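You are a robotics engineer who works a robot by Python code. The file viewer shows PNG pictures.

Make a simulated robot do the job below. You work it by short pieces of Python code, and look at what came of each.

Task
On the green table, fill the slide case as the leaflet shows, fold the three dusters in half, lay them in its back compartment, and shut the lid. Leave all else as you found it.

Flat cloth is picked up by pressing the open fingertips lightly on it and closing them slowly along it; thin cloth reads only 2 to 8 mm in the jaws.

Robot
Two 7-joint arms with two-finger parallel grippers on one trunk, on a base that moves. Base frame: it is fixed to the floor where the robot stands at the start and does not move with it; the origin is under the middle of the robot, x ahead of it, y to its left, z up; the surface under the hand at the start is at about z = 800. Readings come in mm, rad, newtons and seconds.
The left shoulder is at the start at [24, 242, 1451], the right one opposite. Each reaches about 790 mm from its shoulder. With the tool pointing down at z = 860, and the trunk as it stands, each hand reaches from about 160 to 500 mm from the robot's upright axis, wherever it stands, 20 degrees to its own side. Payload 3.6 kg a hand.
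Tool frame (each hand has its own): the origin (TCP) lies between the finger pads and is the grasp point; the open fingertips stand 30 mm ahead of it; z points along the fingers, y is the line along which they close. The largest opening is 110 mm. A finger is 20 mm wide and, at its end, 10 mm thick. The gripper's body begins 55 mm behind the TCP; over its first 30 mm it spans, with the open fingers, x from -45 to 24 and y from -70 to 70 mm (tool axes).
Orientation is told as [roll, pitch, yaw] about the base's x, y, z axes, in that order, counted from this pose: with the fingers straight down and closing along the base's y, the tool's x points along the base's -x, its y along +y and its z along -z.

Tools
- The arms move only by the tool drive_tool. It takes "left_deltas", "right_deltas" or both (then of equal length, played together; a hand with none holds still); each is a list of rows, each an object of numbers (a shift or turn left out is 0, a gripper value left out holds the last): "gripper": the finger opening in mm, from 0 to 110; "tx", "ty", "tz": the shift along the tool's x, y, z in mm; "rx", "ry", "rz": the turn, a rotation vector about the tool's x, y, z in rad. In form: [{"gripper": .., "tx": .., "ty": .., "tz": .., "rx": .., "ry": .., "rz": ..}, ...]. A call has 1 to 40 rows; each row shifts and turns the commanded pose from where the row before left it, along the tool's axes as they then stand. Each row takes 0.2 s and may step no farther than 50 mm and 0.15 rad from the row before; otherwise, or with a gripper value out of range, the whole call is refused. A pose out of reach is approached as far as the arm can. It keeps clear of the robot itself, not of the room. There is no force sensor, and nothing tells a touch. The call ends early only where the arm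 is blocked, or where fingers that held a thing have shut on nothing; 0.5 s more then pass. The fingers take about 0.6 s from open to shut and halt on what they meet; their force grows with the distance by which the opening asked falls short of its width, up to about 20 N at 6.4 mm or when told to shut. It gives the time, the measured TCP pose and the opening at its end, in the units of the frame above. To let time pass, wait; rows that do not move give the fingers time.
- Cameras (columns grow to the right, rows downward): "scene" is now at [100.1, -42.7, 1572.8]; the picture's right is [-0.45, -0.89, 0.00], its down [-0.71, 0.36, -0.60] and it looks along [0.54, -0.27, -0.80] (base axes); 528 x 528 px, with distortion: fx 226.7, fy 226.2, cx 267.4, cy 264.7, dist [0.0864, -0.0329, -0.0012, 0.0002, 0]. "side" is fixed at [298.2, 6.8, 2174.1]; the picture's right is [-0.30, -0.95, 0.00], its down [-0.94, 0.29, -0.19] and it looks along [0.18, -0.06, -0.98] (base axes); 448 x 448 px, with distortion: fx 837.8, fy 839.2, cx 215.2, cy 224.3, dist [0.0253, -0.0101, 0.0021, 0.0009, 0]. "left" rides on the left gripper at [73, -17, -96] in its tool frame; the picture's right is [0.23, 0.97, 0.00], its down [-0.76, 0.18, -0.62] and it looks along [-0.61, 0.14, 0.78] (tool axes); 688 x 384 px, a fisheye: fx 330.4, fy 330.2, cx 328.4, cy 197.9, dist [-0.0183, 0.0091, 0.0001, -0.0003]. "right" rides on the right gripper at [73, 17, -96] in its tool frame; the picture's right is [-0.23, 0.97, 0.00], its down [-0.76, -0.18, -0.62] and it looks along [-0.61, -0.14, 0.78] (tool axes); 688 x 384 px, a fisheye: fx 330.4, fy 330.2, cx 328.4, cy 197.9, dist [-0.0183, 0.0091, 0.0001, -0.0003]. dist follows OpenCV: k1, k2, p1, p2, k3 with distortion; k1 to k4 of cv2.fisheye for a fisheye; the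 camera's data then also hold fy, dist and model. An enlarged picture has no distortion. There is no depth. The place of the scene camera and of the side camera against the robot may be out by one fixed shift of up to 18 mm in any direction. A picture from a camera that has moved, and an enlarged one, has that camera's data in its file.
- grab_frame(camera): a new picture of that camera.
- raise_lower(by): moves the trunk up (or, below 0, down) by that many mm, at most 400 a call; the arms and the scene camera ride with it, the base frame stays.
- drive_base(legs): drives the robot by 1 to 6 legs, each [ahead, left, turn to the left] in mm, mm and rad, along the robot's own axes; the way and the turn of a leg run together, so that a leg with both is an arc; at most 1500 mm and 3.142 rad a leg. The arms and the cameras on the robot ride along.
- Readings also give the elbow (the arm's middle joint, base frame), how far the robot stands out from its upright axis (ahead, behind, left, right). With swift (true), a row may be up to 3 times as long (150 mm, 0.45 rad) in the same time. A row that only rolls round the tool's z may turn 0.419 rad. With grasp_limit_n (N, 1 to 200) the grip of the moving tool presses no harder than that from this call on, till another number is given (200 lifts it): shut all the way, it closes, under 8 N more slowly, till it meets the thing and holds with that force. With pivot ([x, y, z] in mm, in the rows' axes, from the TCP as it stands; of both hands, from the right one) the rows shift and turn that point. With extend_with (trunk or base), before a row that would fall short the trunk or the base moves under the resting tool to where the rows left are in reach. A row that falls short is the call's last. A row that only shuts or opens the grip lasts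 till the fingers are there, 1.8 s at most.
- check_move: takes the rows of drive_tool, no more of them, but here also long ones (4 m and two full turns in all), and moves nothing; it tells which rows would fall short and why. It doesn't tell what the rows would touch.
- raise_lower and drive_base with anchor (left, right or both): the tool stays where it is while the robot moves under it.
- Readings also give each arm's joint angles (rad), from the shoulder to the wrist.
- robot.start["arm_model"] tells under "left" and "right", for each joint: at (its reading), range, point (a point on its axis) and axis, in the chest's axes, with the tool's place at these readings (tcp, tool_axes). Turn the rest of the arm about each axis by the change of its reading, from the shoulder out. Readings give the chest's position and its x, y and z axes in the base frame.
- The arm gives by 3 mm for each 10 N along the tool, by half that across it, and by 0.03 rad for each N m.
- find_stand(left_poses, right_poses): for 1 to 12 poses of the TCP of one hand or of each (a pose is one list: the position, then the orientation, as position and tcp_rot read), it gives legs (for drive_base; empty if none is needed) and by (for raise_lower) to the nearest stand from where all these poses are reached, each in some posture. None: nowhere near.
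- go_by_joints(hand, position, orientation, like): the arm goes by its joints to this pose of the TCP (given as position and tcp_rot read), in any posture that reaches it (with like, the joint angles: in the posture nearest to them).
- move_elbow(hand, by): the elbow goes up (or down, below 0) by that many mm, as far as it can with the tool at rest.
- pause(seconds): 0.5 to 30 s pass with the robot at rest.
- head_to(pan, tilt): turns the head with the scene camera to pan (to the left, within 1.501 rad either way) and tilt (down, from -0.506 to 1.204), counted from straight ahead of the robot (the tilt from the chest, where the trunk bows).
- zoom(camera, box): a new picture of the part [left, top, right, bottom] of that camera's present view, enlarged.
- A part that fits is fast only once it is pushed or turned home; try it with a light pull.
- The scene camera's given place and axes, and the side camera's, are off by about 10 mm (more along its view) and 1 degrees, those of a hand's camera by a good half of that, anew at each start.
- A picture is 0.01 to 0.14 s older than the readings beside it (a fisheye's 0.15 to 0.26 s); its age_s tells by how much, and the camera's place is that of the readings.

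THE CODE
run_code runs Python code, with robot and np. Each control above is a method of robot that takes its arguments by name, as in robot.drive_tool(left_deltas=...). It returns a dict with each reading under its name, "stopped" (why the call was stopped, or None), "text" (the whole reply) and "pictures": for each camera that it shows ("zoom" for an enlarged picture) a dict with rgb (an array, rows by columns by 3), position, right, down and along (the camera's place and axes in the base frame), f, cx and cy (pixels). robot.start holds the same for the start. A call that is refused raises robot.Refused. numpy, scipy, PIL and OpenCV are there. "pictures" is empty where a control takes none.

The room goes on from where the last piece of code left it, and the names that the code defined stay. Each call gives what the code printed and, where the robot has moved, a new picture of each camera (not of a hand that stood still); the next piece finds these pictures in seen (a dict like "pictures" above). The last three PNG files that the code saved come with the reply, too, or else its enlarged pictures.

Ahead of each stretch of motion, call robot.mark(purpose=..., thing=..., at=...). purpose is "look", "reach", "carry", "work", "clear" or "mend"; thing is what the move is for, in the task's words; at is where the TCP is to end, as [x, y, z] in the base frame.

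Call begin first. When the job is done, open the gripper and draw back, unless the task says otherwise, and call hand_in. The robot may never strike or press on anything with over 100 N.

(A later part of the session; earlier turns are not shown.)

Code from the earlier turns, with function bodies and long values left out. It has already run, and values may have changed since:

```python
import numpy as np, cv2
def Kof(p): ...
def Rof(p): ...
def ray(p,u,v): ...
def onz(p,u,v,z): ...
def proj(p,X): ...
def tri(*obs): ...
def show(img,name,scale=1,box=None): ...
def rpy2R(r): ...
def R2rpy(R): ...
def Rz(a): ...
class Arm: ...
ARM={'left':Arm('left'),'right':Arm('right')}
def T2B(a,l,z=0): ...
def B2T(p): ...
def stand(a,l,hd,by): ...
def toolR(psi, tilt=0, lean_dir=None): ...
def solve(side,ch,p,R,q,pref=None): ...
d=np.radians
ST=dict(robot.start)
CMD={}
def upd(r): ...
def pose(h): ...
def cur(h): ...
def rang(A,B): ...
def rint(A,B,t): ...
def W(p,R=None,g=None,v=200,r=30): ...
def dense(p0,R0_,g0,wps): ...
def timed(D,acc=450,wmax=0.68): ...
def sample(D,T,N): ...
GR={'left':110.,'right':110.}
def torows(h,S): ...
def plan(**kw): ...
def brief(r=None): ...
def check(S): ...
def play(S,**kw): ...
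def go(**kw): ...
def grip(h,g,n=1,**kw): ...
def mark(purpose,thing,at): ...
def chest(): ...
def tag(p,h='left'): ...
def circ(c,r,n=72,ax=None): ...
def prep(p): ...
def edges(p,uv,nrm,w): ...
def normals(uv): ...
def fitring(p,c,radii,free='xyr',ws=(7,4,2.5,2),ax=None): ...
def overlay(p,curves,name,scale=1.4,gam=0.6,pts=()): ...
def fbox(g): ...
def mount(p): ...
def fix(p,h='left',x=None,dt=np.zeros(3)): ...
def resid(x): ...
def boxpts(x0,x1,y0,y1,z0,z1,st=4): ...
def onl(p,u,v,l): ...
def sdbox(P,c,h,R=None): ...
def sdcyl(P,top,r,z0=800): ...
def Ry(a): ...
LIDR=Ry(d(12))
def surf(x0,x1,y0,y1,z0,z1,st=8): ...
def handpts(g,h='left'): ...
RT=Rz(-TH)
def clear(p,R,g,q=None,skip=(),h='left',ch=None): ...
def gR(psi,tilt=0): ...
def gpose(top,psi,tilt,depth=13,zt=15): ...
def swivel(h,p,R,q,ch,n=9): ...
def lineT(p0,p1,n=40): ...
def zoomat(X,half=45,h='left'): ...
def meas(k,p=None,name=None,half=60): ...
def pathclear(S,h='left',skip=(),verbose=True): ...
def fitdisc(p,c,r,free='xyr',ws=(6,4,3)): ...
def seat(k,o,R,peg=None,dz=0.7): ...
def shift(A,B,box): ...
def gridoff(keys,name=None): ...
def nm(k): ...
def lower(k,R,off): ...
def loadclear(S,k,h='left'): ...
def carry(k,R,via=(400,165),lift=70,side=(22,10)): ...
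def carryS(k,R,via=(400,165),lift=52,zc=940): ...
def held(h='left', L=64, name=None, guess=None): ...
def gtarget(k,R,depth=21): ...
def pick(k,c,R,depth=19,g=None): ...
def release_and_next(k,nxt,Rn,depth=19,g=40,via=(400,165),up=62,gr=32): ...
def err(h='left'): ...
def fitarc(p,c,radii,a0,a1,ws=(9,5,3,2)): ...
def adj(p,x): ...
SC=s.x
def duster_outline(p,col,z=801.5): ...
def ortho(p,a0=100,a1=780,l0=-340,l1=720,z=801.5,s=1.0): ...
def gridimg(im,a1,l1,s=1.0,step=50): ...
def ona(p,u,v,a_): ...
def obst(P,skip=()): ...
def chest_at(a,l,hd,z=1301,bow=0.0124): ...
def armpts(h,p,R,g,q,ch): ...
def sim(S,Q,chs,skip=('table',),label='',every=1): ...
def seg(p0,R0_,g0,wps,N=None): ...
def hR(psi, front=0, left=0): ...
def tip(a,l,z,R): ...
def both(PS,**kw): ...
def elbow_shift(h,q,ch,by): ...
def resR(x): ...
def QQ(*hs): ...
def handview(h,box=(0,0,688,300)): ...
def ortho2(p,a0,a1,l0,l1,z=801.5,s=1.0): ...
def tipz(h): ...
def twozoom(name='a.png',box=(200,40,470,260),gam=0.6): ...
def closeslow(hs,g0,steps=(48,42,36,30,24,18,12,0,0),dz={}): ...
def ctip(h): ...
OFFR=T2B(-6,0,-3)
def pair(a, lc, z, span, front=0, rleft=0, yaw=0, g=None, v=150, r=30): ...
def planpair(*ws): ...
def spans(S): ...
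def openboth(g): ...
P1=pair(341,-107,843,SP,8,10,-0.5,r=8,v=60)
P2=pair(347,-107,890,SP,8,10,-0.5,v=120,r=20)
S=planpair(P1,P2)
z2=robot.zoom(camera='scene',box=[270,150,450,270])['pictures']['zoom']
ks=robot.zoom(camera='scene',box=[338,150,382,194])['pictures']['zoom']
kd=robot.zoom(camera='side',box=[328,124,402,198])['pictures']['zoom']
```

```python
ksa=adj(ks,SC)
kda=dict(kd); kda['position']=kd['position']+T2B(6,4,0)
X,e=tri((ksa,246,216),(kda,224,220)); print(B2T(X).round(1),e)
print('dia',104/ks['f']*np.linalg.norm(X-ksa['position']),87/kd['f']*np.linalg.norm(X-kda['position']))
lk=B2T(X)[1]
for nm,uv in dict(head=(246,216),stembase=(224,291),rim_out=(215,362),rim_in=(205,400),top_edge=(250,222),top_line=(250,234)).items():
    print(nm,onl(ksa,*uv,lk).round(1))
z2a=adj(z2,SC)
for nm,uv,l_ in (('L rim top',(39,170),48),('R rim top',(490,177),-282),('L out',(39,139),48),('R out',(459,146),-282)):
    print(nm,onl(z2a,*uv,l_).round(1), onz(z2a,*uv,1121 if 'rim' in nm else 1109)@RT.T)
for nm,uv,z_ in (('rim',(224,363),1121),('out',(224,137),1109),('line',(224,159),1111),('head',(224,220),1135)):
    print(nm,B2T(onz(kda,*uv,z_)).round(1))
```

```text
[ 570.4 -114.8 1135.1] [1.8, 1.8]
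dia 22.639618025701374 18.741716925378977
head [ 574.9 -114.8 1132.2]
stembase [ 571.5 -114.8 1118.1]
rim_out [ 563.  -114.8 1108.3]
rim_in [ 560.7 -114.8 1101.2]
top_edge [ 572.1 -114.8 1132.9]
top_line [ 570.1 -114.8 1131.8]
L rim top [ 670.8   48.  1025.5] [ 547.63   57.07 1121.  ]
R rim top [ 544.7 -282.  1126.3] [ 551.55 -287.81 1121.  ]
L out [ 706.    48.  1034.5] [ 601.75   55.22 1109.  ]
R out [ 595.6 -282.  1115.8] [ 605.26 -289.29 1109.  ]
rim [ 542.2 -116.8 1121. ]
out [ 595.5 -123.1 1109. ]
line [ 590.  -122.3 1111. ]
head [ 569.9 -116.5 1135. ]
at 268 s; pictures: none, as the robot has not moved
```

```python
pr=fix(tag(dict(robot.grab_frame(camera='right')['pictures']['right']),'right'),'right')
pl=fix(tag(dict(robot.grab_frame(camera='left')['pictures']['left']),'left'),'left')
def line(a,z,l0=-283,l1=48,off=np.zeros(3)): return np.array([T2B(a,l,z)+off for l in np.linspace(l0,l1,60)])
def lidpt(phi,r,w):  # phi: opening angle, r along the lid from the hinge, w into its depth
    u=np.array([-np.cos(phi),np.sin(phi)]); n=np.array([np.sin(phi),np.cos(phi)]); return np.array([479.5,831])+u*r+n*w
def side(l,off=np.zeros(3)): return np.array([T2B(a,l,831)+off for a in np.linspace(184,479.5,60)]+[T2B(lidpt(d(102),r,0)[0],l,lidpt(d(102),r,0)[1])+off for r in np.linspace(0,296,60)])
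overlay(pr,[line(479.5,831,off=OFFR),line(184,831,off=OFFR),side(-283,OFFR)],'hr.png',scale=1.8)
overlay(pl,[line(479.5,831),line(184,831),side(48)],'hl.png',scale=1.8)
print([j['range'] for j in robot.start['arm_model']['right']['joints']] if 'joints' in robot.start['arm_model']['right'] else robot.start['arm_model']['right'])
```

```text
{'at': [0.0192, 1.5221, -0.34784, 2.49669, 1.78984, -1.69646, 1.47672], 'range': [[-1.15192, 2.96706], [-0.40143, 2.56563], [-2.56563, 2.56563], [0.03491, 2.51327], [-2.86234, 2.86234], [-2.86234, 2.86234], [-3.00197, 3.00197]], 'point': [[19.6, -173.4, 0.3], [19.6, -241.4, 0.3], [19.6, -334.9, -4.2], [47.4, -552.6, -24.2], [121.9, -495.2, -46.9], [233.2, -337.0, -77.2], [233.3, -337.0, -132.2]], 'axis': [[0.0, -1.0, 0.0002], [-0.9998, 0.0, -0.0194], [0.0009, -0.9988, -0.0485], [0.3225, -0.0456, 0.9455], [0.5683, 0.8081, -0.1549], [0.8634, -0.0836, -0.4976], [0.0029, -0.0004, -1.0]], 'slides': [False, False, False, False, False, False, False], 'tcp': [233.7, -337.0, -267.2], 'tool_axes': [[-1.0, 0.0024, -0.0029], [0.0024, 1.0, -0.0004], [0.0029, -0.0004, -1.0]]}
at 268 s; pictures: hr.png, hl.png
```

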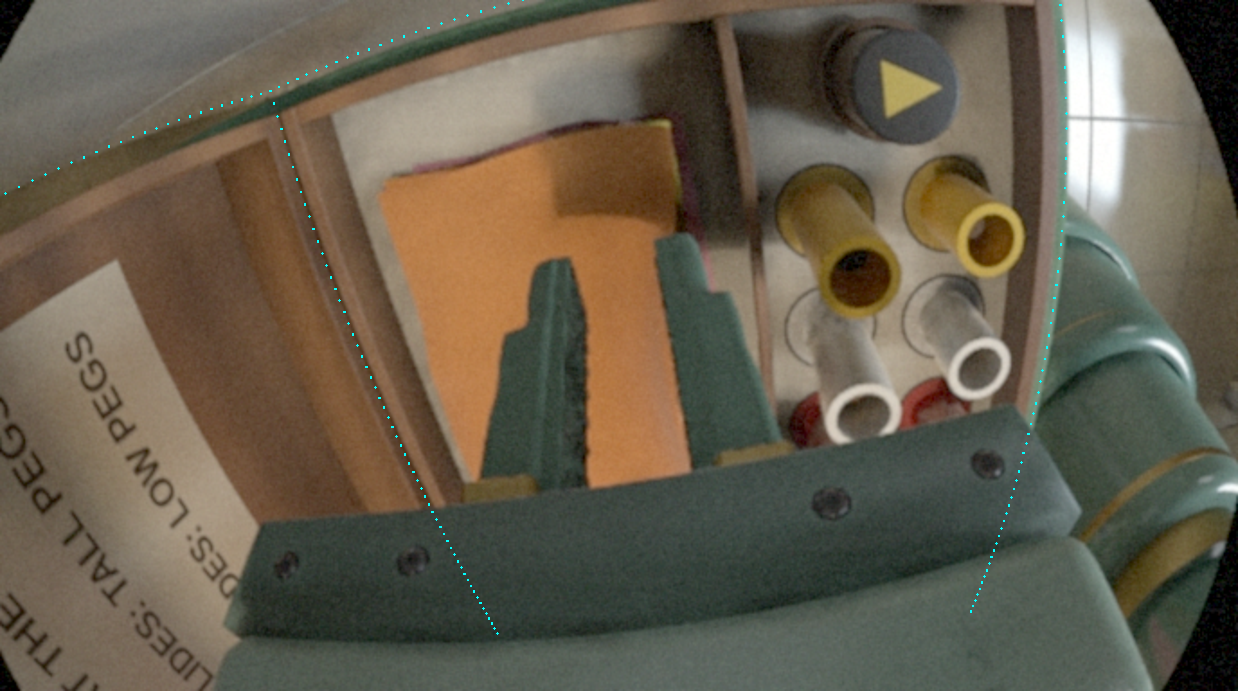

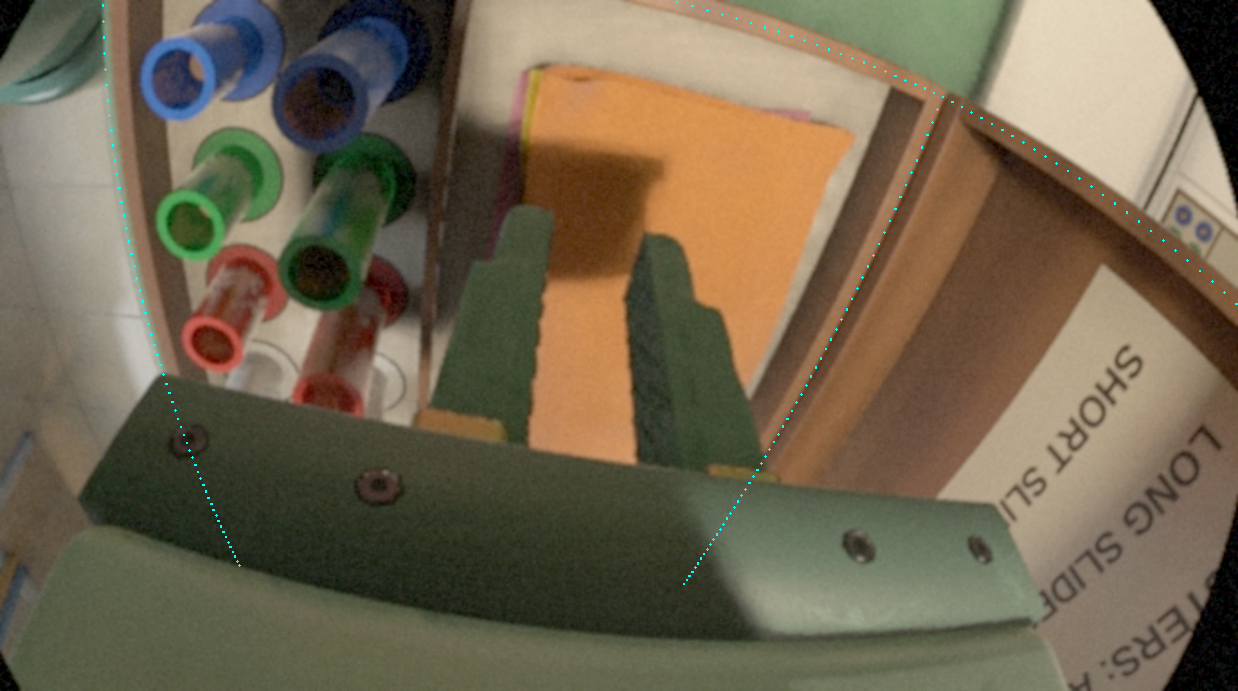

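```python
HING=np.array([479.5,831.])
def arcpose(K,dphi,lean,psi,hinge=HING,ahead=19):
    # K: knob in T (right arm's frame), turned towards shut by dphi about the hinge
    v=np.array([K[0],K[2]])-hinge; c,s=np.cos(dphi),np.sin(dphi); v=np.array([c*v[0]-s*v[1],s*v[0]+c*v[1]])+hinge
    R=hR(psi,lean,0); return T2B(v[0],K[1],v[1])-R[:,2]*ahead,R
OT=B2T(OFFR); K0=np.array([571,-115,1134.])+OT; HR=HING+OT[[0,2]]
for psi in (0,180):
  for l0,l1 in ((55,15),(45,25),(60,0)):
    PS={h:(*cur(h),GR[h]) for h in('left','right')}
    p,R=arcpose(K0,0,l0,psi,HR)
    mid=T2B(350,-170,1000)
    pm=W(mid,rint(PS['right'][1],R,0.25),g=30,v=200,r=60)
    S=both(PS,left=[W(T2B(335,10,990),None,v=200,r=60),W(T2B(300,230,1000),hR(-60,0,0),v=220)],right=[pm,W(p-R[:,2]*55,R,g=45,v=220)])
    print('psi',psi,l0,l1); Q=sim(S,QQ(),chest(),label='reach')
    ws=[W(*arcpose(K0,d(102)*t,l0+(l1-l0)*t,psi,HR),v=120,r=0) for t in np.linspace(0,1,30)]
    S2=both(PS,right=ws)
    q=Q['right']; 
    for i in range(0,len(S2['right']),6):
        q=sim({'right':S2['right'][i:i+6]},{'right':q},chest(),skip=('table','lid'),label=' arc')['right']
```

```text
psi 0 55 15
reach N 16 ikerr 0.0 hands 55 {'l:rim': 68, 'l:slides': 43, 'r:lid': 32, 'r:fridge': 53, 'r:rim': 65, 'r:slides': 37}
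    left [ 0.17  0.62 -0.57  2.35  1.78 -2.67  1.18] elb [ 161.  463. 1090.]
    right [ 0.64  0.24 -0.6   2.01  0.67 -1.81  1.11] elb [ 167. -258. 1109.]
 arc N 6 ikerr 0.0 hands 1000000000 {}
    right [ 0.58  0.23 -0.58  2.08  0.77 -1.97  1.16] elb [ 154. -254. 1098.]
 arc N 6 ikerr 4.9 hands 1000000000 {}
    right [ 0.25  0.13 -0.49  2.48  1.05 -2.59  1.41] elb [  72. -211. 1050.]
 arc N 6 ikerr 60.0 hands 1000000000 {}
    right [-0.11  0.42 -0.64  2.48  0.84 -2.36  1.45] elb [ -54. -273. 1057.]
 arc N 6 ikerr 56.7 hands 1000000000 {'r:rim': 71, 'r:slides': 62}
    right [-0.24  0.66 -0.84  2.41  0.52 -1.82  1.41] elb [ -95. -328. 1093.]
 arc N 3 ikerr 0.0 hands 1000000000 {'r:rim': 20, 'r:slides': 40}
    right [-0.21  0.65 -0.88  2.22  0.48 -1.65  1.36] elb [ -90. -327. 1091.]
psi 0 45 25
reach N 15 ikerr 0.0 hands 54 {'l:rim': 68, 'l:slides': 43, 'r:lid': 31, 'r:fridge': 53, 'r:rim': 66, 'r:slides': 38}
    left [ 0.17  0.62 -0.57  2.35  1.78 -2.68  1.18] elb [ 161.  463. 1090.]
    right [ 0.81  0.24 -0.64  1.91  0.98 -2.05  1.26] elb [ 203. -266. 1143.]
 arc N 6 ikerr 0.0 hands 1000000000 {'r:fridge': 83}
    right [ 0.71  0.27 -0.64  2.02  1.01 -2.13  1.33] elb [ 179. -270. 1123.]
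 arc N 6 ikerr 0.2 hands 1000000000 {}
    right [ 0.41  0.32 -0.62  2.48  1.3  -2.65  1.74] elb [ 101. -272. 1076.]
 arc N 6 ikerr 66.2 hands 1000000000 {}
    right [ 0.07  0.65 -0.87  2.48  0.81 -2.25  1.68] elb [ -18. -340. 1087.]
 arc N 6 ikerr 62.9 hands 1000000000 {'r:rim': 70, 'r:slides': 63}
    right [-0.05  0.82 -1.16  2.41  0.29 -1.68  1.65] elb [ -59. -372. 1116.]
 arc N 3 ikerr 0.0 hands 1000000000 {'r:rim': 22, 'r:slides': 40}
    right [-0.04  0.8  -1.22  2.22  0.2  -1.5   1.65] elb [ -58. -366. 1111.]
psi 0 60 0
reach N 16 ikerr 0.0 hands 55 {'l:rim': 68, 'l:slides': 43, 'r:lid': 30, 'r:fridge': 53, 'r:rim': 65, 'r:slides': 37}
    left [ 0.17  0.62 -0.57  2.35  1.78 -2.67  1.18] elb [ 161.  463. 1090.]
    right [ 0.56  0.23 -0.59  2.05  0.52 -1.67  1.03] elb [ 147. -253. 1093.]
 arc N 6 ikerr 0.0 hands 1000000000 {}
    right [ 0.53  0.19 -0.54  2.1   0.68 -1.91  1.07] elb [ 143. -241. 1087.]
 arc N 6 ikerr 0.0 hands 1000000000 {}
    right [ 0.21 -0.06 -0.39  2.48  1.04 -2.73  1.29] elb [  70. -152. 1047.]
 arc N 6 ikerr 42.0 hands 1000000000 {}
    right [-0.21 -0.02 -0.41  2.48  0.96 -2.72  1.23] elb [ -60. -141. 1040.]
 arc N 6 ikerr 36.3 hands 1000000000 {'r:rim': 71, 'r:slides': 60}
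    right [-0.34  0.3  -0.51  2.36  0.82 -2.23  1.2 ] elb [-114. -228. 1059.]
 arc N 3 ikerr 0.0 hands 1000000000 {'r:rim': 20, 'r:slides': 42}
    right [-0.3   0.32 -0.53  2.15  0.8  -2.09  1.15] elb [-105. -236. 1057.]
psi 180 55 15
reach N 15 ikerr 0.0 hands 36 {'l:rim': 68, 'l:slides': 43, 'r:lid': 31, 'r:fridge': 52, 'r:rim': 65, 'r:slides': 37}
    left [ 0.17  0.62 -0.57  2.35  1.78 -2.68  1.18] elb [ 161.  463. 1090.]
    right [ 1.16  0.6  -1.26  2.01  0.86 -1.61 -1.51] elb [ 205. -362. 1236.]
 arc N 6 ikerr 0.0 hands 1000000000 {'r:fridge': 45}
    right [ 1.14  0.62 -1.26  2.08  0.96 -1.7  -1.46] elb [ 198. -368. 1233.]
 arc N 6 ikerr 5.4 hands 1000000000 {'r:fridge': 75}
    right [ 1.07  0.75 -1.33  2.48  1.24 -2.08 -1.08] elb [ 165. -394. 1227.]
 arc N 6 ikerr 62.9 hands 1000000000 {}
    right [ 0.82  0.84 -1.54  2.48  1.05 -2.16 -0.92] elb [ 108. -406. 1185.]
 arc N 6 ikerr 58.6 hands 1000000000 {'r:rim': 71, 'r:slides': 62}
    right [ 0.63  0.84 -1.77  2.41  0.66 -1.8  -1.05] elb [  69. -399. 1155.]
 arc N 3 ikerr 0.0 hands 1000000000 {'r:rim': 20, 'r:slides': 40}
    right [ 0.6   0.8  -1.82  2.22  0.6  -1.6  -1.12] elb [  70. -389. 1144.]
psi 180 45 25
reach N 14 ikerr 0.0 hands 38 {'l:rim': 69, 'l:slides': 43, 'r:lid': 31, 'r:fridge': 48, 'r:rim': 66, 'r:slides': 37}
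    left [ 0.17  0.62 -0.57  2.35  1.78 -2.68  1.18] elb [ 161.  463. 1090.]
    right [ 1.14  0.51 -1.09  1.91  1.13 -1.79 -1.62] elb [ 220. -341. 1230.]
 arc N 6 ikerr 0.0 hands 1000000000 {'r:fridge': 44}
    right [ 1.07  0.56 -1.1   2.02  1.15 -1.85 -1.53] elb [ 204. -351. 1217.]
 arc N 6 ikerr 0.2 hands 1000000000 {'r:fridge': 70}
    right [ 0.97  0.72 -1.2   2.48  1.32 -2.17 -1.11] elb [ 161. -386. 1206.]
 arc N 6 ikerr 67.4 hands 1000000000 {}
    right [ 0.67  0.85 -1.46  2.48  0.93 -2.18 -0.99] elb [  84. -403. 1167.]
 arc N 6 ikerr 63.1 hands 1000000000 {'r:rim': 70, 'r:slides': 63}
    right [ 0.5   0.86 -1.76  2.41  0.4  -1.78 -1.06] elb [  42. -399. 1145.]
 arc N 3 ikerr 0.0 hands 1000000000 {'r:rim': 22, 'r:slides': 40}
    right [ 0.49  0.82 -1.81  2.22  0.3  -1.6  -1.06] elb [  43. -389. 1134.]
psi 180 60 0
reach N 15 ikerr 0.0 hands 34 {'l:rim': 68, 'l:slides': 43, 'r:lid': 30, 'r:fridge': 52, 'r:rim': 65, 'r:slides': 37}
    left [ 0.17  0.62 -0.57  2.35  1.78 -2.68  1.18] elb [ 161.  463. 1090.]
    right [ 1.18  0.63 -1.36  2.05  0.7  -1.54 -1.42] elb [ 201. -370. 1241.]
 arc N 6 ikerr 0.0 hands 1000000000 {'r:fridge': 46}
    right [ 1.19  0.65 -1.35  2.1   0.9  -1.64 -1.41] elb [ 199. -374. 1245.]
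 arc N 6 ikerr 0.0 hands 1000000000 {'r:fridge': 73}
    right [ 1.18  0.76 -1.4   2.48  1.31 -2.03 -1.05] elb [ 175. -397. 1249.]
 arc N 6 ikerr 44.9 hands 1000000000 {}
    right [ 0.98  0.82 -1.58  2.48  1.29 -2.1  -0.89] elb [ 137. -405. 1210.]
 arc N 6 ikerr 39.8 hands 1000000000 {'r:rim': 71, 'r:slides': 60}
    right [ 0.74  0.81 -1.72  2.36  1.04 -1.79 -1.12] elb [  97. -397. 1166.]
 arc N 3 ikerr 0.0 hands 1000000000 {'r:rim': 20, 'r:slides': 42}
    right [ 0.69  0.76 -1.74  2.15  1.03 -1.62 -1.26] elb [  96. -384. 1150.]
at 268 s; pictures: none, as the robot has not moved
```

```python
ch0=chest()
def trial(up,psi,l0,l1,verbose=False):
    ch=(ch0[0]+np.array([0,0,up]),ch0[1]); U=np.array([0,0,up])
    PS={h:(cur(h)[0]+U,cur(h)[1],GR[h]) for h in('left','right')}
    p,R=arcpose(K0,0,l0,psi,HR)
    S=both(PS,left=[W(T2B(320,210,920+up),hR(-75,5,0),v=150)],right=[W(p-R[:,2]*55,R,g=45,v=220)])
    print('== up',up,'psi',psi,l0,l1); Q=sim(S,QQ(),ch,label='reach')
    ws=[W(*arcpose(K0,d(102)*t,l0+(l1-l0)*t,psi,HR),v=120,r=0) for t in np.linspace(0,1,30)]
    S2=both(PS,right=ws); q=Q['right']; rows=[]
    for (p_,R_,g_) in S2['right']:
        q,e1,e2=solve('right',ch,p_,R_,q); J=ARM['right'].fk(q)[2]@ch[1].T+ch[0]
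        P,rad,_=armpts('right',p_,R_,g_,q,ch); fr=(obst(P@RT.T)['fridge']-rad).min()
        rows.append(np.r_[q,max(e1,300*e2),B2T(J[3]),fr])
    rows=np.array(rows); print(rows[::4].round(2)); print('max',rows.max(0).round(2),'\nmin',rows.min(0).round(2))
np.set_printoptions(linewidth=200,suppress=True)
trial(100,0,55,10); trial(130,0,55,15); trial(100,180,55,10)
```

```text
== up 100 psi 0 55 10
reach N 16 ikerr 0.0 hands 59 {'r:lid': 32, 'r:fridge': 51}
    left [ 0.21  0.64 -0.81  2.12  1.18 -2.06  0.51] elb [ 167.  465. 1193.]
    right [ 0.42  0.21 -0.58  1.88  0.38 -1.43  0.91] elb [ 113. -240. 1171.]
[[   0.44    0.21   -0.59    1.82    0.36   -1.38    0.9     0.    118.81 -239.75 1173.55  130.08]
 [   0.41    0.2    -0.58    1.85    0.42   -1.47    0.91    0.    111.48 -238.09 1169.75  134.06]
 [   0.21    0.22   -0.53    2.17    0.55   -1.82    0.99    0.     53.48 -232.79 1149.46  141.  ]
 [  -0.02    0.26   -0.53    2.36    0.58   -1.96    1.05    0.    -18.54 -233.17 1142.43  147.24]
 [  -0.24    0.37   -0.58    2.4     0.5    -1.85    1.08    0.    -86.81 -253.91 1156.96  178.64]
 [  -0.35    0.46   -0.63    2.26    0.41   -1.64    1.09    0.   -120.47 -273.02 1174.34  210.62]
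 [  -0.32    0.46   -0.69    1.96    0.37   -1.44    1.05    0.   -113.76 -271.54 1171.22  225.87]]
max [   0.5     0.47   -0.52    2.41    0.59   -1.25    1.09    0.    136.7  -230.59 1181.81  226.48] 
min [  -0.35    0.19   -0.71    1.65    0.33   -1.96    0.88    0.   -122.32 -275.04 1142.21  120.28]
== up 130 psi 0 55 15
reach N 16 ikerr 0.0 hands 59 {'r:lid': 33, 'r:fridge': 51}
    left [ 0.21  0.64 -0.81  2.12  1.18 -2.06  0.51] elb [ 167.  465. 1223.]
    right [ 0.37  0.2  -0.58  1.82  0.3  -1.31  0.87] elb [ 100. -235. 1194.]
[[   0.4     0.19   -0.59    1.76    0.29   -1.27    0.86    0.    107.48 -233.99 1196.99  133.78]
 [   0.37    0.2    -0.58    1.79    0.34   -1.34    0.87    0.     98.82 -233.52 1193.35  138.  ]
 [   0.15    0.24   -0.54    2.11    0.44   -1.63    0.93    0.     34.29 -234.63 1176.27  141.  ]
 [  -0.08    0.3    -0.55    2.3     0.43   -1.72    0.98    0.    -39.51 -241.55 1175.52  148.04]
 [  -0.29    0.41   -0.59    2.31    0.33   -1.6     1.02    0.   -102.83 -260.44 1193.58  181.04]
 [  -0.38    0.47   -0.64    2.15    0.23   -1.4     1.04    0.   -130.43 -272.58 1208.3   214.45]
 [  -0.34    0.44   -0.7     1.84    0.2    -1.21    1.02    0.   -119.42 -266.   1201.31  229.28]]
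max [   0.47    0.47   -0.54    2.33    0.45   -1.13    1.04    0.    127.93 -229.24 1208.66  230.13] 
min [  -0.39    0.17   -0.73    1.58    0.2    -1.72    0.84    0.   -131.11 -272.75 1173.24  124.86]
== up 100 psi 180 55 10
reach N 15 ikerr 0.0 hands 54 {'r:lid': 32, 'r:fridge': 50}
    left [ 0.21  0.64 -0.81  2.12  1.18 -2.06  0.51] elb [ 167.  465. 1193.]
    right [ 1.07  0.6  -1.46  1.88  0.55 -1.36 -1.43] elb [ 194. -358. 1310.]
[[   1.08    0.57   -1.47    1.82    0.54   -1.32   -1.45    0.    197.93 -352.59 1309.07   60.95]
 [   1.07    0.59   -1.47    1.85    0.62   -1.36   -1.45    0.    194.84 -355.59 1308.46   64.29]
 [   1.01    0.7    -1.48    2.17    0.78   -1.63   -1.31    0.    164.89 -381.83 1305.21  100.61]
 [   0.9     0.78   -1.54    2.36    0.83   -1.8    -1.18    0.    132.99 -394.5  1289.74  144.53]
 [   0.75    0.81   -1.65    2.4     0.73   -1.8    -1.11    0.     98.99 -397.62 1268.22  176.16]
 [   0.63    0.8    -1.76    2.26    0.59   -1.64   -1.13    0.     76.45 -390.88 1248.33  191.02]
 [   0.57    0.71   -1.83    1.96    0.53   -1.38   -1.21    0.     75.21 -368.76 1225.56  181.98]]
max [   1.08    0.82   -1.47    2.41    0.83   -1.19   -1.11    0.    209.7  -335.49 1309.07  191.02] 
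min [   0.56    0.51   -1.85    1.65    0.5    -1.82   -1.5     0.     73.21 -397.63 1215.87   51.77]
at 268 s; pictures: none, as the robot has not moved
```

```python
pre_p,pre_R=arcpose(K0,0,55,0,HR)
mark('reach','lid',pre_p)
r=upd(robot.raise_lower(by=105)); CMD.clear(); brief()
PS={h:(*cur(h),GR[h]) for h in('left','right')}
zl=B2T(cur('left')[0])[2]
SR=both(PS,left=[W(T2B(325,190,zl),None,v=120)],right=[W(pre_p-pre_R[:,2]*50,pre_R,g=45,v=220)])
Q=sim(SR,QQ(),chest(),label='reach')
check(SR)
ws=[W(*arcpose(K0,d(102)*t,55-45*t,0,HR),v=120,r=0) for t in np.linspace(0,1,30)]
S2=both(PS,right=ws)
seq=SR['right'][::2]+[SR['right'][-1]]+S2['right']
print(len(seq))
print(robot.check_move(right_deltas=torows('right',seq))['text'])
```

```text
left T [ 343.5  -13.6 1023.7] rpy [ 0.14  0.01 -1.85] g 20.2 q [ 0.42 -0.05 -0.94  1.51  0.93 -2.16  0.3 ] elbT [ 194.  246. 1177.]
right T [ 336.3 -196.7 1019.9] rpy [-0.14  0.17  1.3 ] g 19.6 q [ 0.58  0.65 -1.11  1.82  1.17 -1.89 -0.14] elbT [  97. -359. 1240.]
t 269.5 stopped None chest [21.0, 73.1, 1454.5] base [17.4, 75.3, -0.443]
reach N 16 ikerr 0.0 hands 60 {'r:lid': 28, 'r:fridge': 50}
    left [ 0.14  0.51 -0.74  2.06  1.08 -2.12  0.18] elb [ 146.  433. 1178.]
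    right [ 0.45  0.25 -0.65  1.81  0.38 -1.37  0.96] elb [ 116. -253. 1187.]
16 rows: every row is in reach
36
right hand would fall short: row 18, 19, 20, 21, 22, 23, 24, 25, 26, 27, 28, 29, 30, 31, 32, 33, 34, 35, 36 (row 18: the arm would meet the other arm; short by 25.0 mm and 0.035 rad; another posture of the arm reaches the last pose; with extend_with the robot looks for a place from which the rows are in reach)
at 269 s; pictures: scene, right, left, side
```

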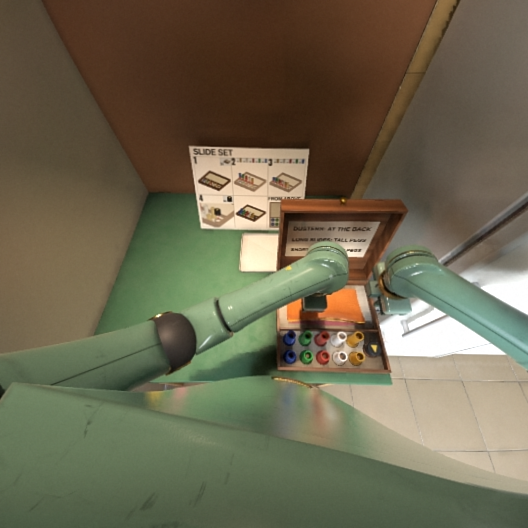

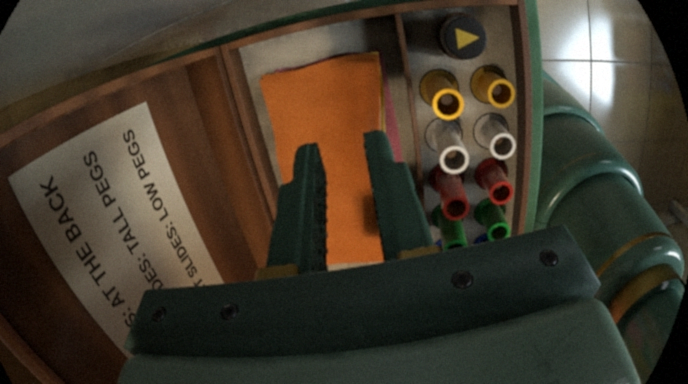

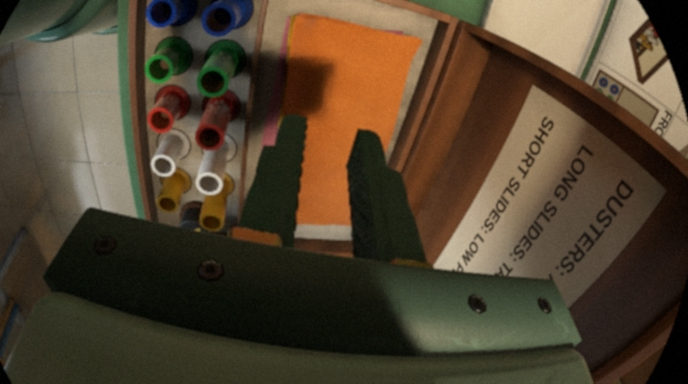

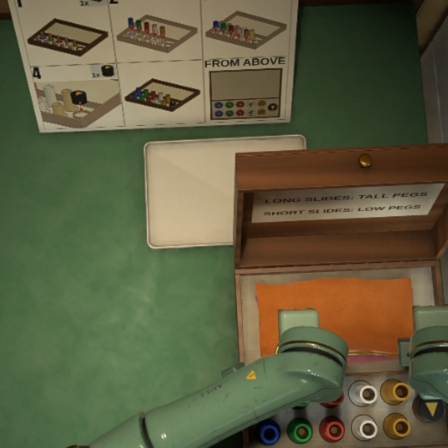

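```python
seqL=SR['left'][::2]+[SR['left'][-1]]*(1+len(S2['right']))
print(robot.check_move(right_deltas=torows('right',seq),left_deltas=torows('left',seqL))['text'])
for i,(p_,R_,g_) in enumerate(SR['right']):
    H=handpts(g_,'right'); P=(H[:,:3]@R_.T+p_)@RT.T; o=obst(P)
    print(i,B2T(p_).round(),round((o['lid']-H[:,3]).min()),round((o['fridge']-H[:,3]).min()))
```

```text
every row is in reach
0 [ 340. -195. 1023.] 150 50
1 [ 349. -191. 1031.] 140 51
2 [ 361. -185. 1042.] 129 53
3 [ 373. -179. 1052.] 120 57
4 [ 386. -173. 1063.] 113 62
5 [ 398. -167. 1074.] 108 69
6 [ 411. -161. 1085.] 99 77
7 [ 423. -156. 1096.] 84 87
8 [ 435. -150. 1107.] 68 94
9 [ 448. -144. 1118.] 54 98
10 [ 460. -138. 1128.] 42 103
11 [ 473. -132. 1139.] 34 110
12 [ 485. -126. 1150.] 30 119
13 [ 497. -120. 1160.] 28 130
14 [ 505. -117. 1167.] 28 137
15 [ 508. -115. 1171.] 28 141
at 269 s; pictures: scene, side
```

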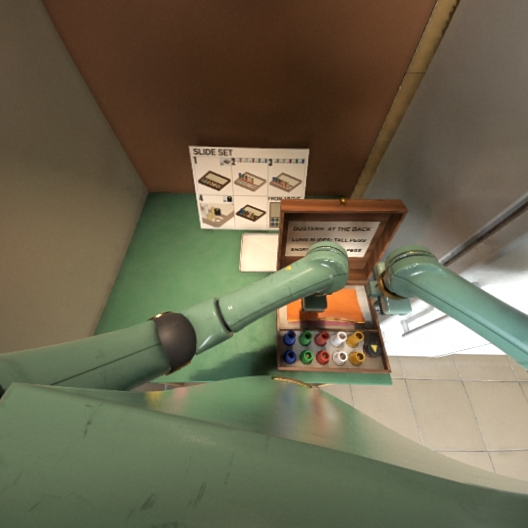

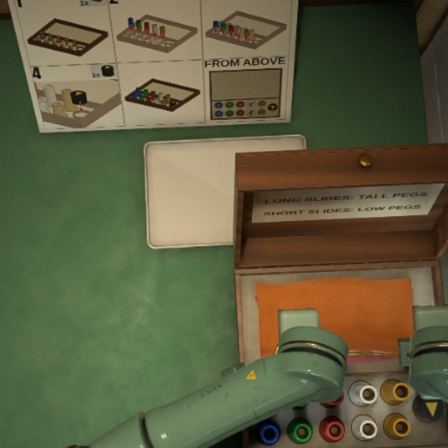

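```python
mark('reach','lid',pre_p)
play(SR); brief()
kz=zoomat(T2B(*K0),50,'right')
overlay(kz,[],'kz.png',scale=1.5,gam=0.8,pts=[T2B(*K0)])
st=robot.zoom(camera='side',box=[235,260,448,448])['pictures']['zoom']; show(st['rgb'],'stack.png',2)
```

```text
left rows 16 err [-0.8  0.8  0.7] 0.004
right rows 16 err [-0.3 -0.   0.5] 0.008
left T [ 324.   190.6 1024.4] rpy [ 0.14  0.01 -1.85] g 20.2 q [ 0.14  0.51 -0.74  2.07  1.07 -2.12  0.18] elbT [ 144.  433. 1178.]
right T [ 508.2 -115.1 1171.1] rpy [ 0.   -0.95 -0.26] g 44.4 q [ 0.45  0.25 -0.65  1.81  0.39 -1.38  0.96] elbT [ 116. -253. 1188.]
t 273.1 stopped None chest [20.8, 73.6, 1454.6] base [17.4, 75.3, -0.445]
at 273 s; pictures: scene, right, left, side, kz.png, stack.png
```

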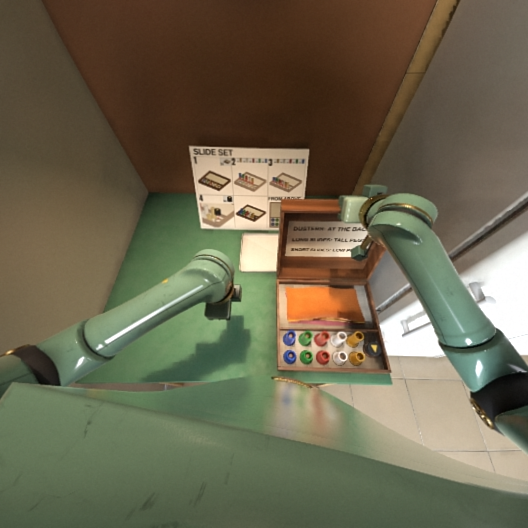

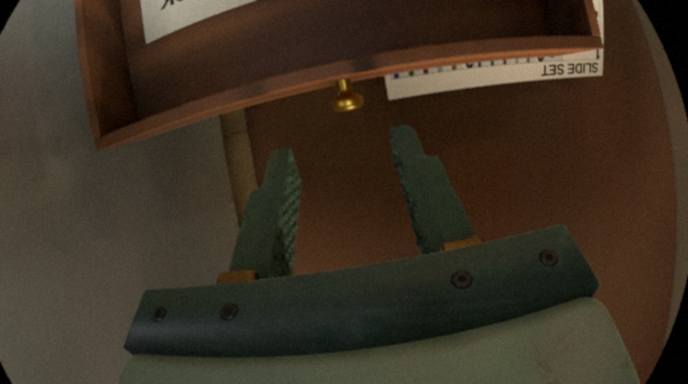

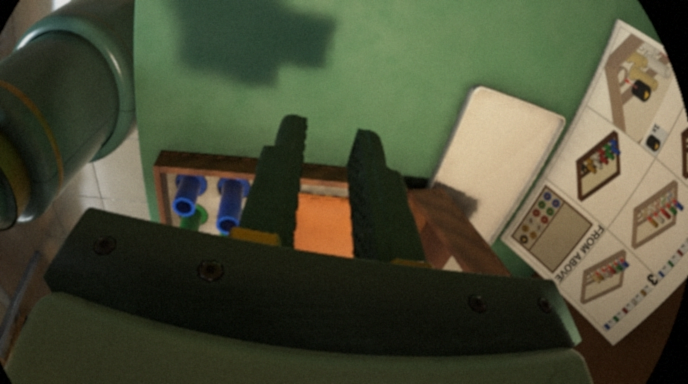

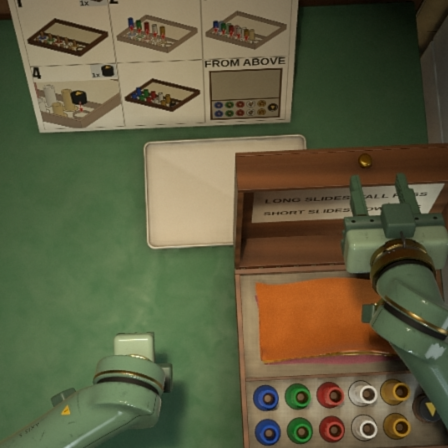

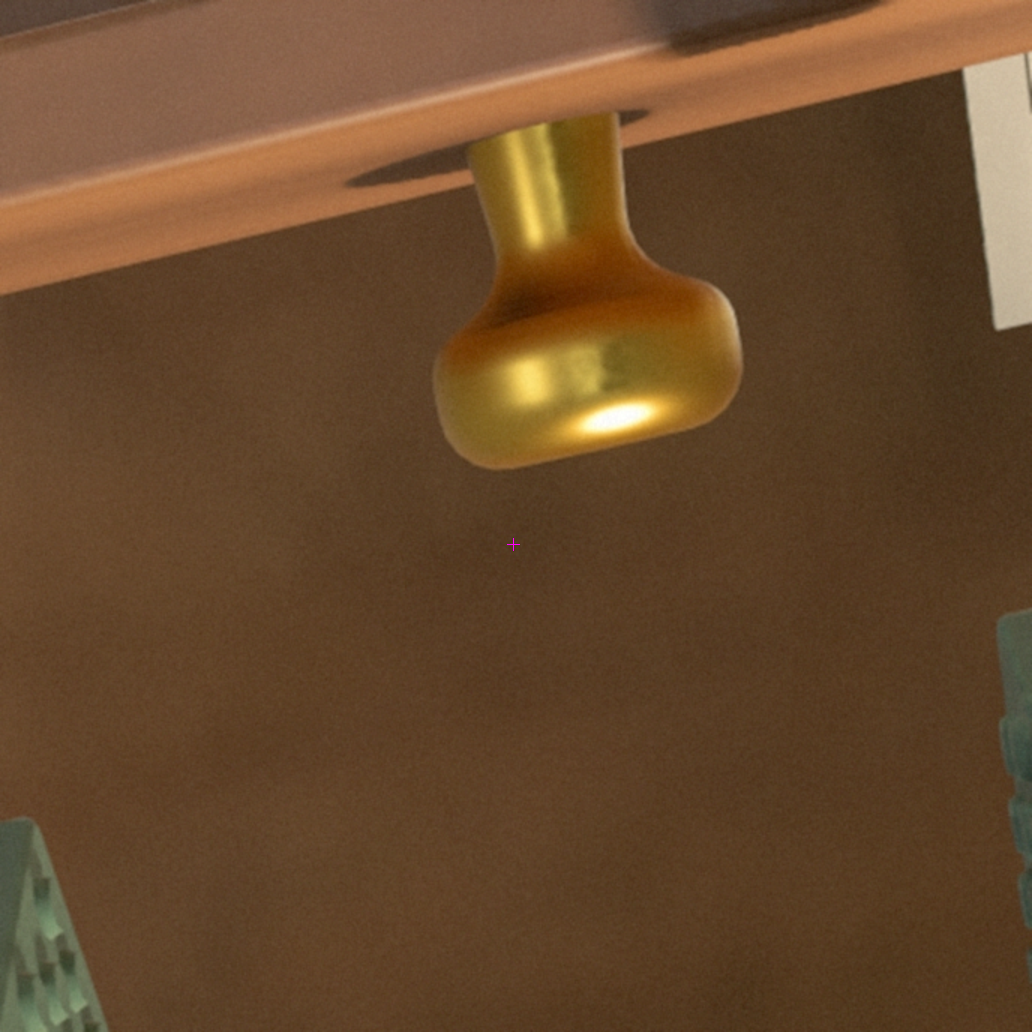

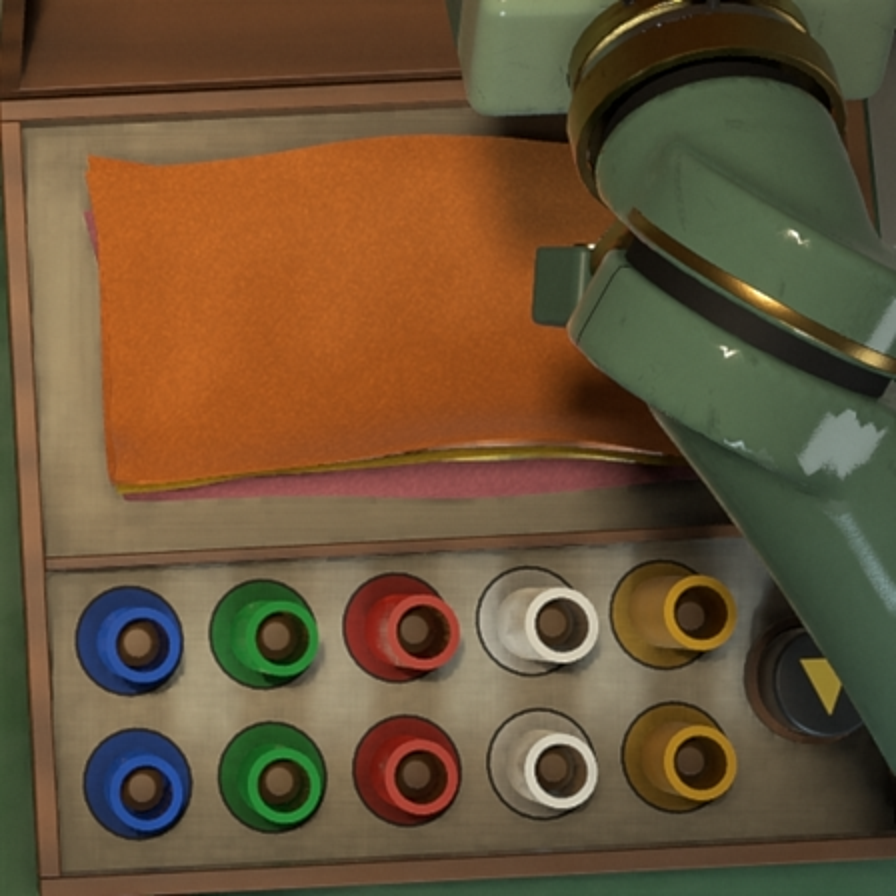

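```python
zc1=fix(tag(robot.zoom(camera='right',box=[60,100,160,190])['pictures']['zoom'],'right'),'right')
zc2=fix(tag(robot.zoom(camera='right',box=[550,0,650,90])['pictures']['zoom'],'right'),'right')
zs=robot.zoom(camera='side',box=[330,135,430,235])['pictures']['zoom']
show(zc1['img'] if False else zc1['rgb'],'c1.png',1.3); show(zc2['rgb'],'c2.png',1.3); show(zs['rgb'],'zs.png',2)
print(kz['f'],kz['cx'],kz['cy'],B2T(kz['position']).round(1),kz['rgb'].shape, zc1['rgb'].shape)
for a_ in (555,565,575): print(ona(kz,588/1.5,372/1.5,a_).round(1))
```

```text
2086.6 264.2 865.0 [ 381.3 -105.3 1165.1] (688, 688, 3) (688, 688, 3)
[ 555.  -108.8 1124.6]
[ 565.  -109.  1122.3]
[ 575.  -109.2 1119.9]
at 273 s; pictures: c1.png, c2.png, zs.png
```

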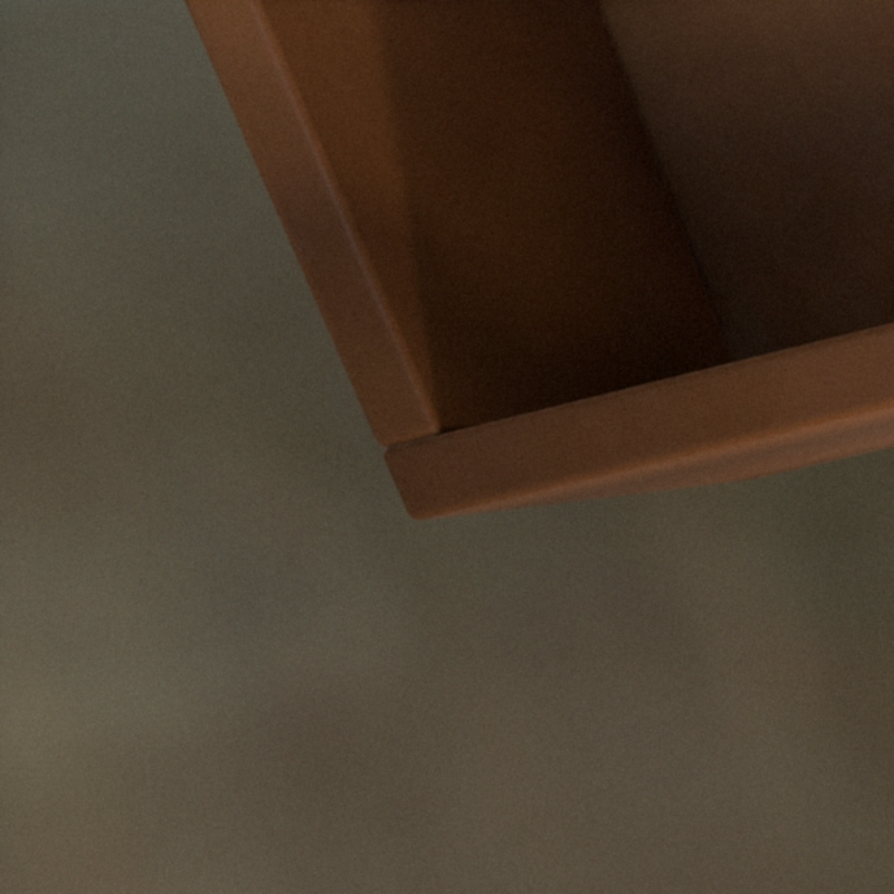

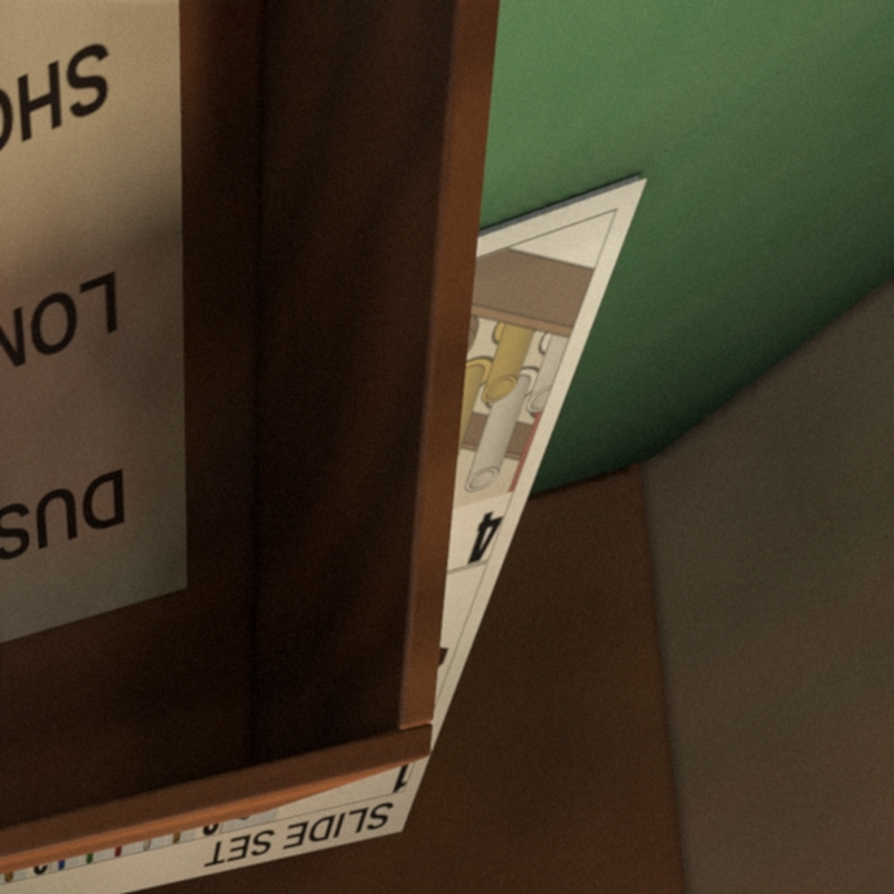

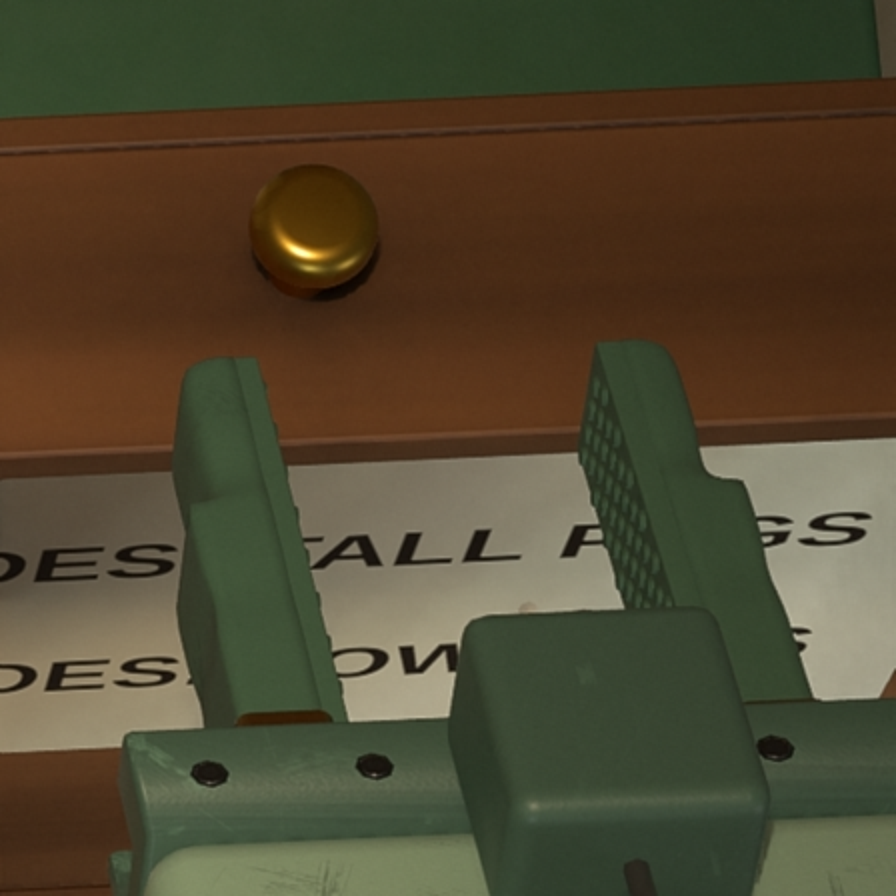

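```python
t,R=pose('right'); g=ST['right_gripper_width']
for xw in (-10,-7):
    tips=[t+R@np.array([xw,s*g/2,30]) for s in (1,-1)]
    obs=[onz(zs,258/2,358/2,tips[0][2]),onz(zs,597/2,342/2,tips[1][2])]
    dd=[tp-o for tp,o in zip(tips,obs)]; print(xw,[B2T(x).round(1) for x in tips],[B2T(x).round(1) for x in dd])
    zsa=dict(zs); zsa['position']=zs['position']+np.mean(dd,0)
    X,e=tri((zsa,314/2,227/2),(kz,588/1.5,372/1.5)); print('knob',B2T(X).round(1),e)
for a_ in (530,535,540,545):
    A=ona(zc1,413/1.3,521/1.3,a_); B=ona(zc2,430/1.3,756/1.3,a_); print(a_,A.round(1),B.round(1),round(B[1]-A[1],1))
aK=B2T(X)[0]
for nm,uv in dict(L=(434,385),R=(742,345),top=(605,448),headbase=(578,300),stembase=(543,128),stemL=(467,148),stemR=(620,113)).items(): print(nm,ona(kz,uv[0]/1.5,uv[1]/1.5,aK).round(1))
print('rim',B2T(onz(zsa,430/2,441/2,1113)).round(1),'out',B2T(onz(zsa,400/2,100/2,1102)).round(1))
```

```text
-10 [array([ 538.4,  -92.8, 1161.9]), array([ 538.5, -137.2, 1161.9])] [array([ 0.1, 13.2,  0. ]), array([ 0., 16.,  0.])]
knob [ 567.5 -108.8 1121.6] [0.3, 0.3]
-7 [array([ 536.6,  -92.8, 1159.4]), array([ 536.8, -137.2, 1159.4])] [array([-2.3, 13.7,  0. ]), array([-2.3, 16.6,  0. ])]
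knob [ 565.1 -108.5 1122.1] [0.5, 0.5]
530 [ 530.  -261.7 1117.8] [ 530.    45.  1115.7] 306.8
535 [ 535.  -267.  1116.2] [ 535.    50.1 1114.1] 317.1
540 [ 540.  -272.2 1114.6] [ 540.    55.2 1112.4] 327.4
545 [ 545.  -277.5 1113. ] [ 545.    60.2 1110.8] 337.7
L [ 565.1 -117.9 1121.1]
R [ 565.1 -100.1 1122.6]
top [ 565.1 -108.8 1126.7]
headbase [ 565.1 -108.8 1118.1]
stembase [ 565.1 -109.  1108.1]
stemL [ 565.1 -113.5 1108.3]
stemR [ 565.1 -104.6 1108.3]
rim [ 534.7 -124.  1113. ] out [ 589.2 -126.1 1102. ]
at 273 s; pictures: none, as the robot has not moved
```

```python
K1=np.array([566.2,-108.7,1122.4])
gp,gR=arcpose(K1,0,55,0,HR,ahead=21)
mark('reach','lid',gp)
S=plan(right=[W(gp,gR,g=32,v=70)])
play(S); brief()
kz2=zoomat(T2B(*K1),60,'right')
t,R=pose('right'); g=ST['right_gripper_width']
pad=[np.array([t+R@np.array([x,s*g/2,z]) for x,z in [(10,z) for z in np.linspace(0,30,16)]+[(x,30) for x in np.linspace(10,-10,11)]+[(-10,z) for z in np.linspace(0,30,16)]]) for s in(1,-1)]
overlay(kz2,pad,'kz2.png',scale=1.5,gam=0.8,pts=[T2B(*K1),t+R[:,2]*21])
zs2=robot.zoom(camera='side',box=[328,124,403,199])['pictures']['zoom']; zs2a=dict(zs2); zs2a['position']=zs2['position']+T2B(-1,15,0)
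overlay(zs2a,pad,'zs2.png',scale=2,gam=0.8,pts=[T2B(*K1),t+R[:,2]*21])
```

```text
right rows 5 err [-0.1  0.4  1.1] 0.002
left T [ 323.9  190.2 1024.4] rpy [ 0.14  0.01 -1.85] g 20.2 q [ 0.14  0.51 -0.74  2.07  1.07 -2.13  0.18] elbT [ 144.  433. 1178.]
right T [ 548.8 -108.3 1135.5] rpy [-0.   -0.96 -0.26] g 31.6 q [ 0.53  0.2  -0.69  1.55  0.3  -1.17  0.92] elbT [ 138. -239. 1196.]
t 274.6 stopped None chest [20.6, 73.5, 1454.6] base [17.4, 75.3, -0.443]
at 275 s; pictures: scene, right, side, kz2.png, zs2.png
```

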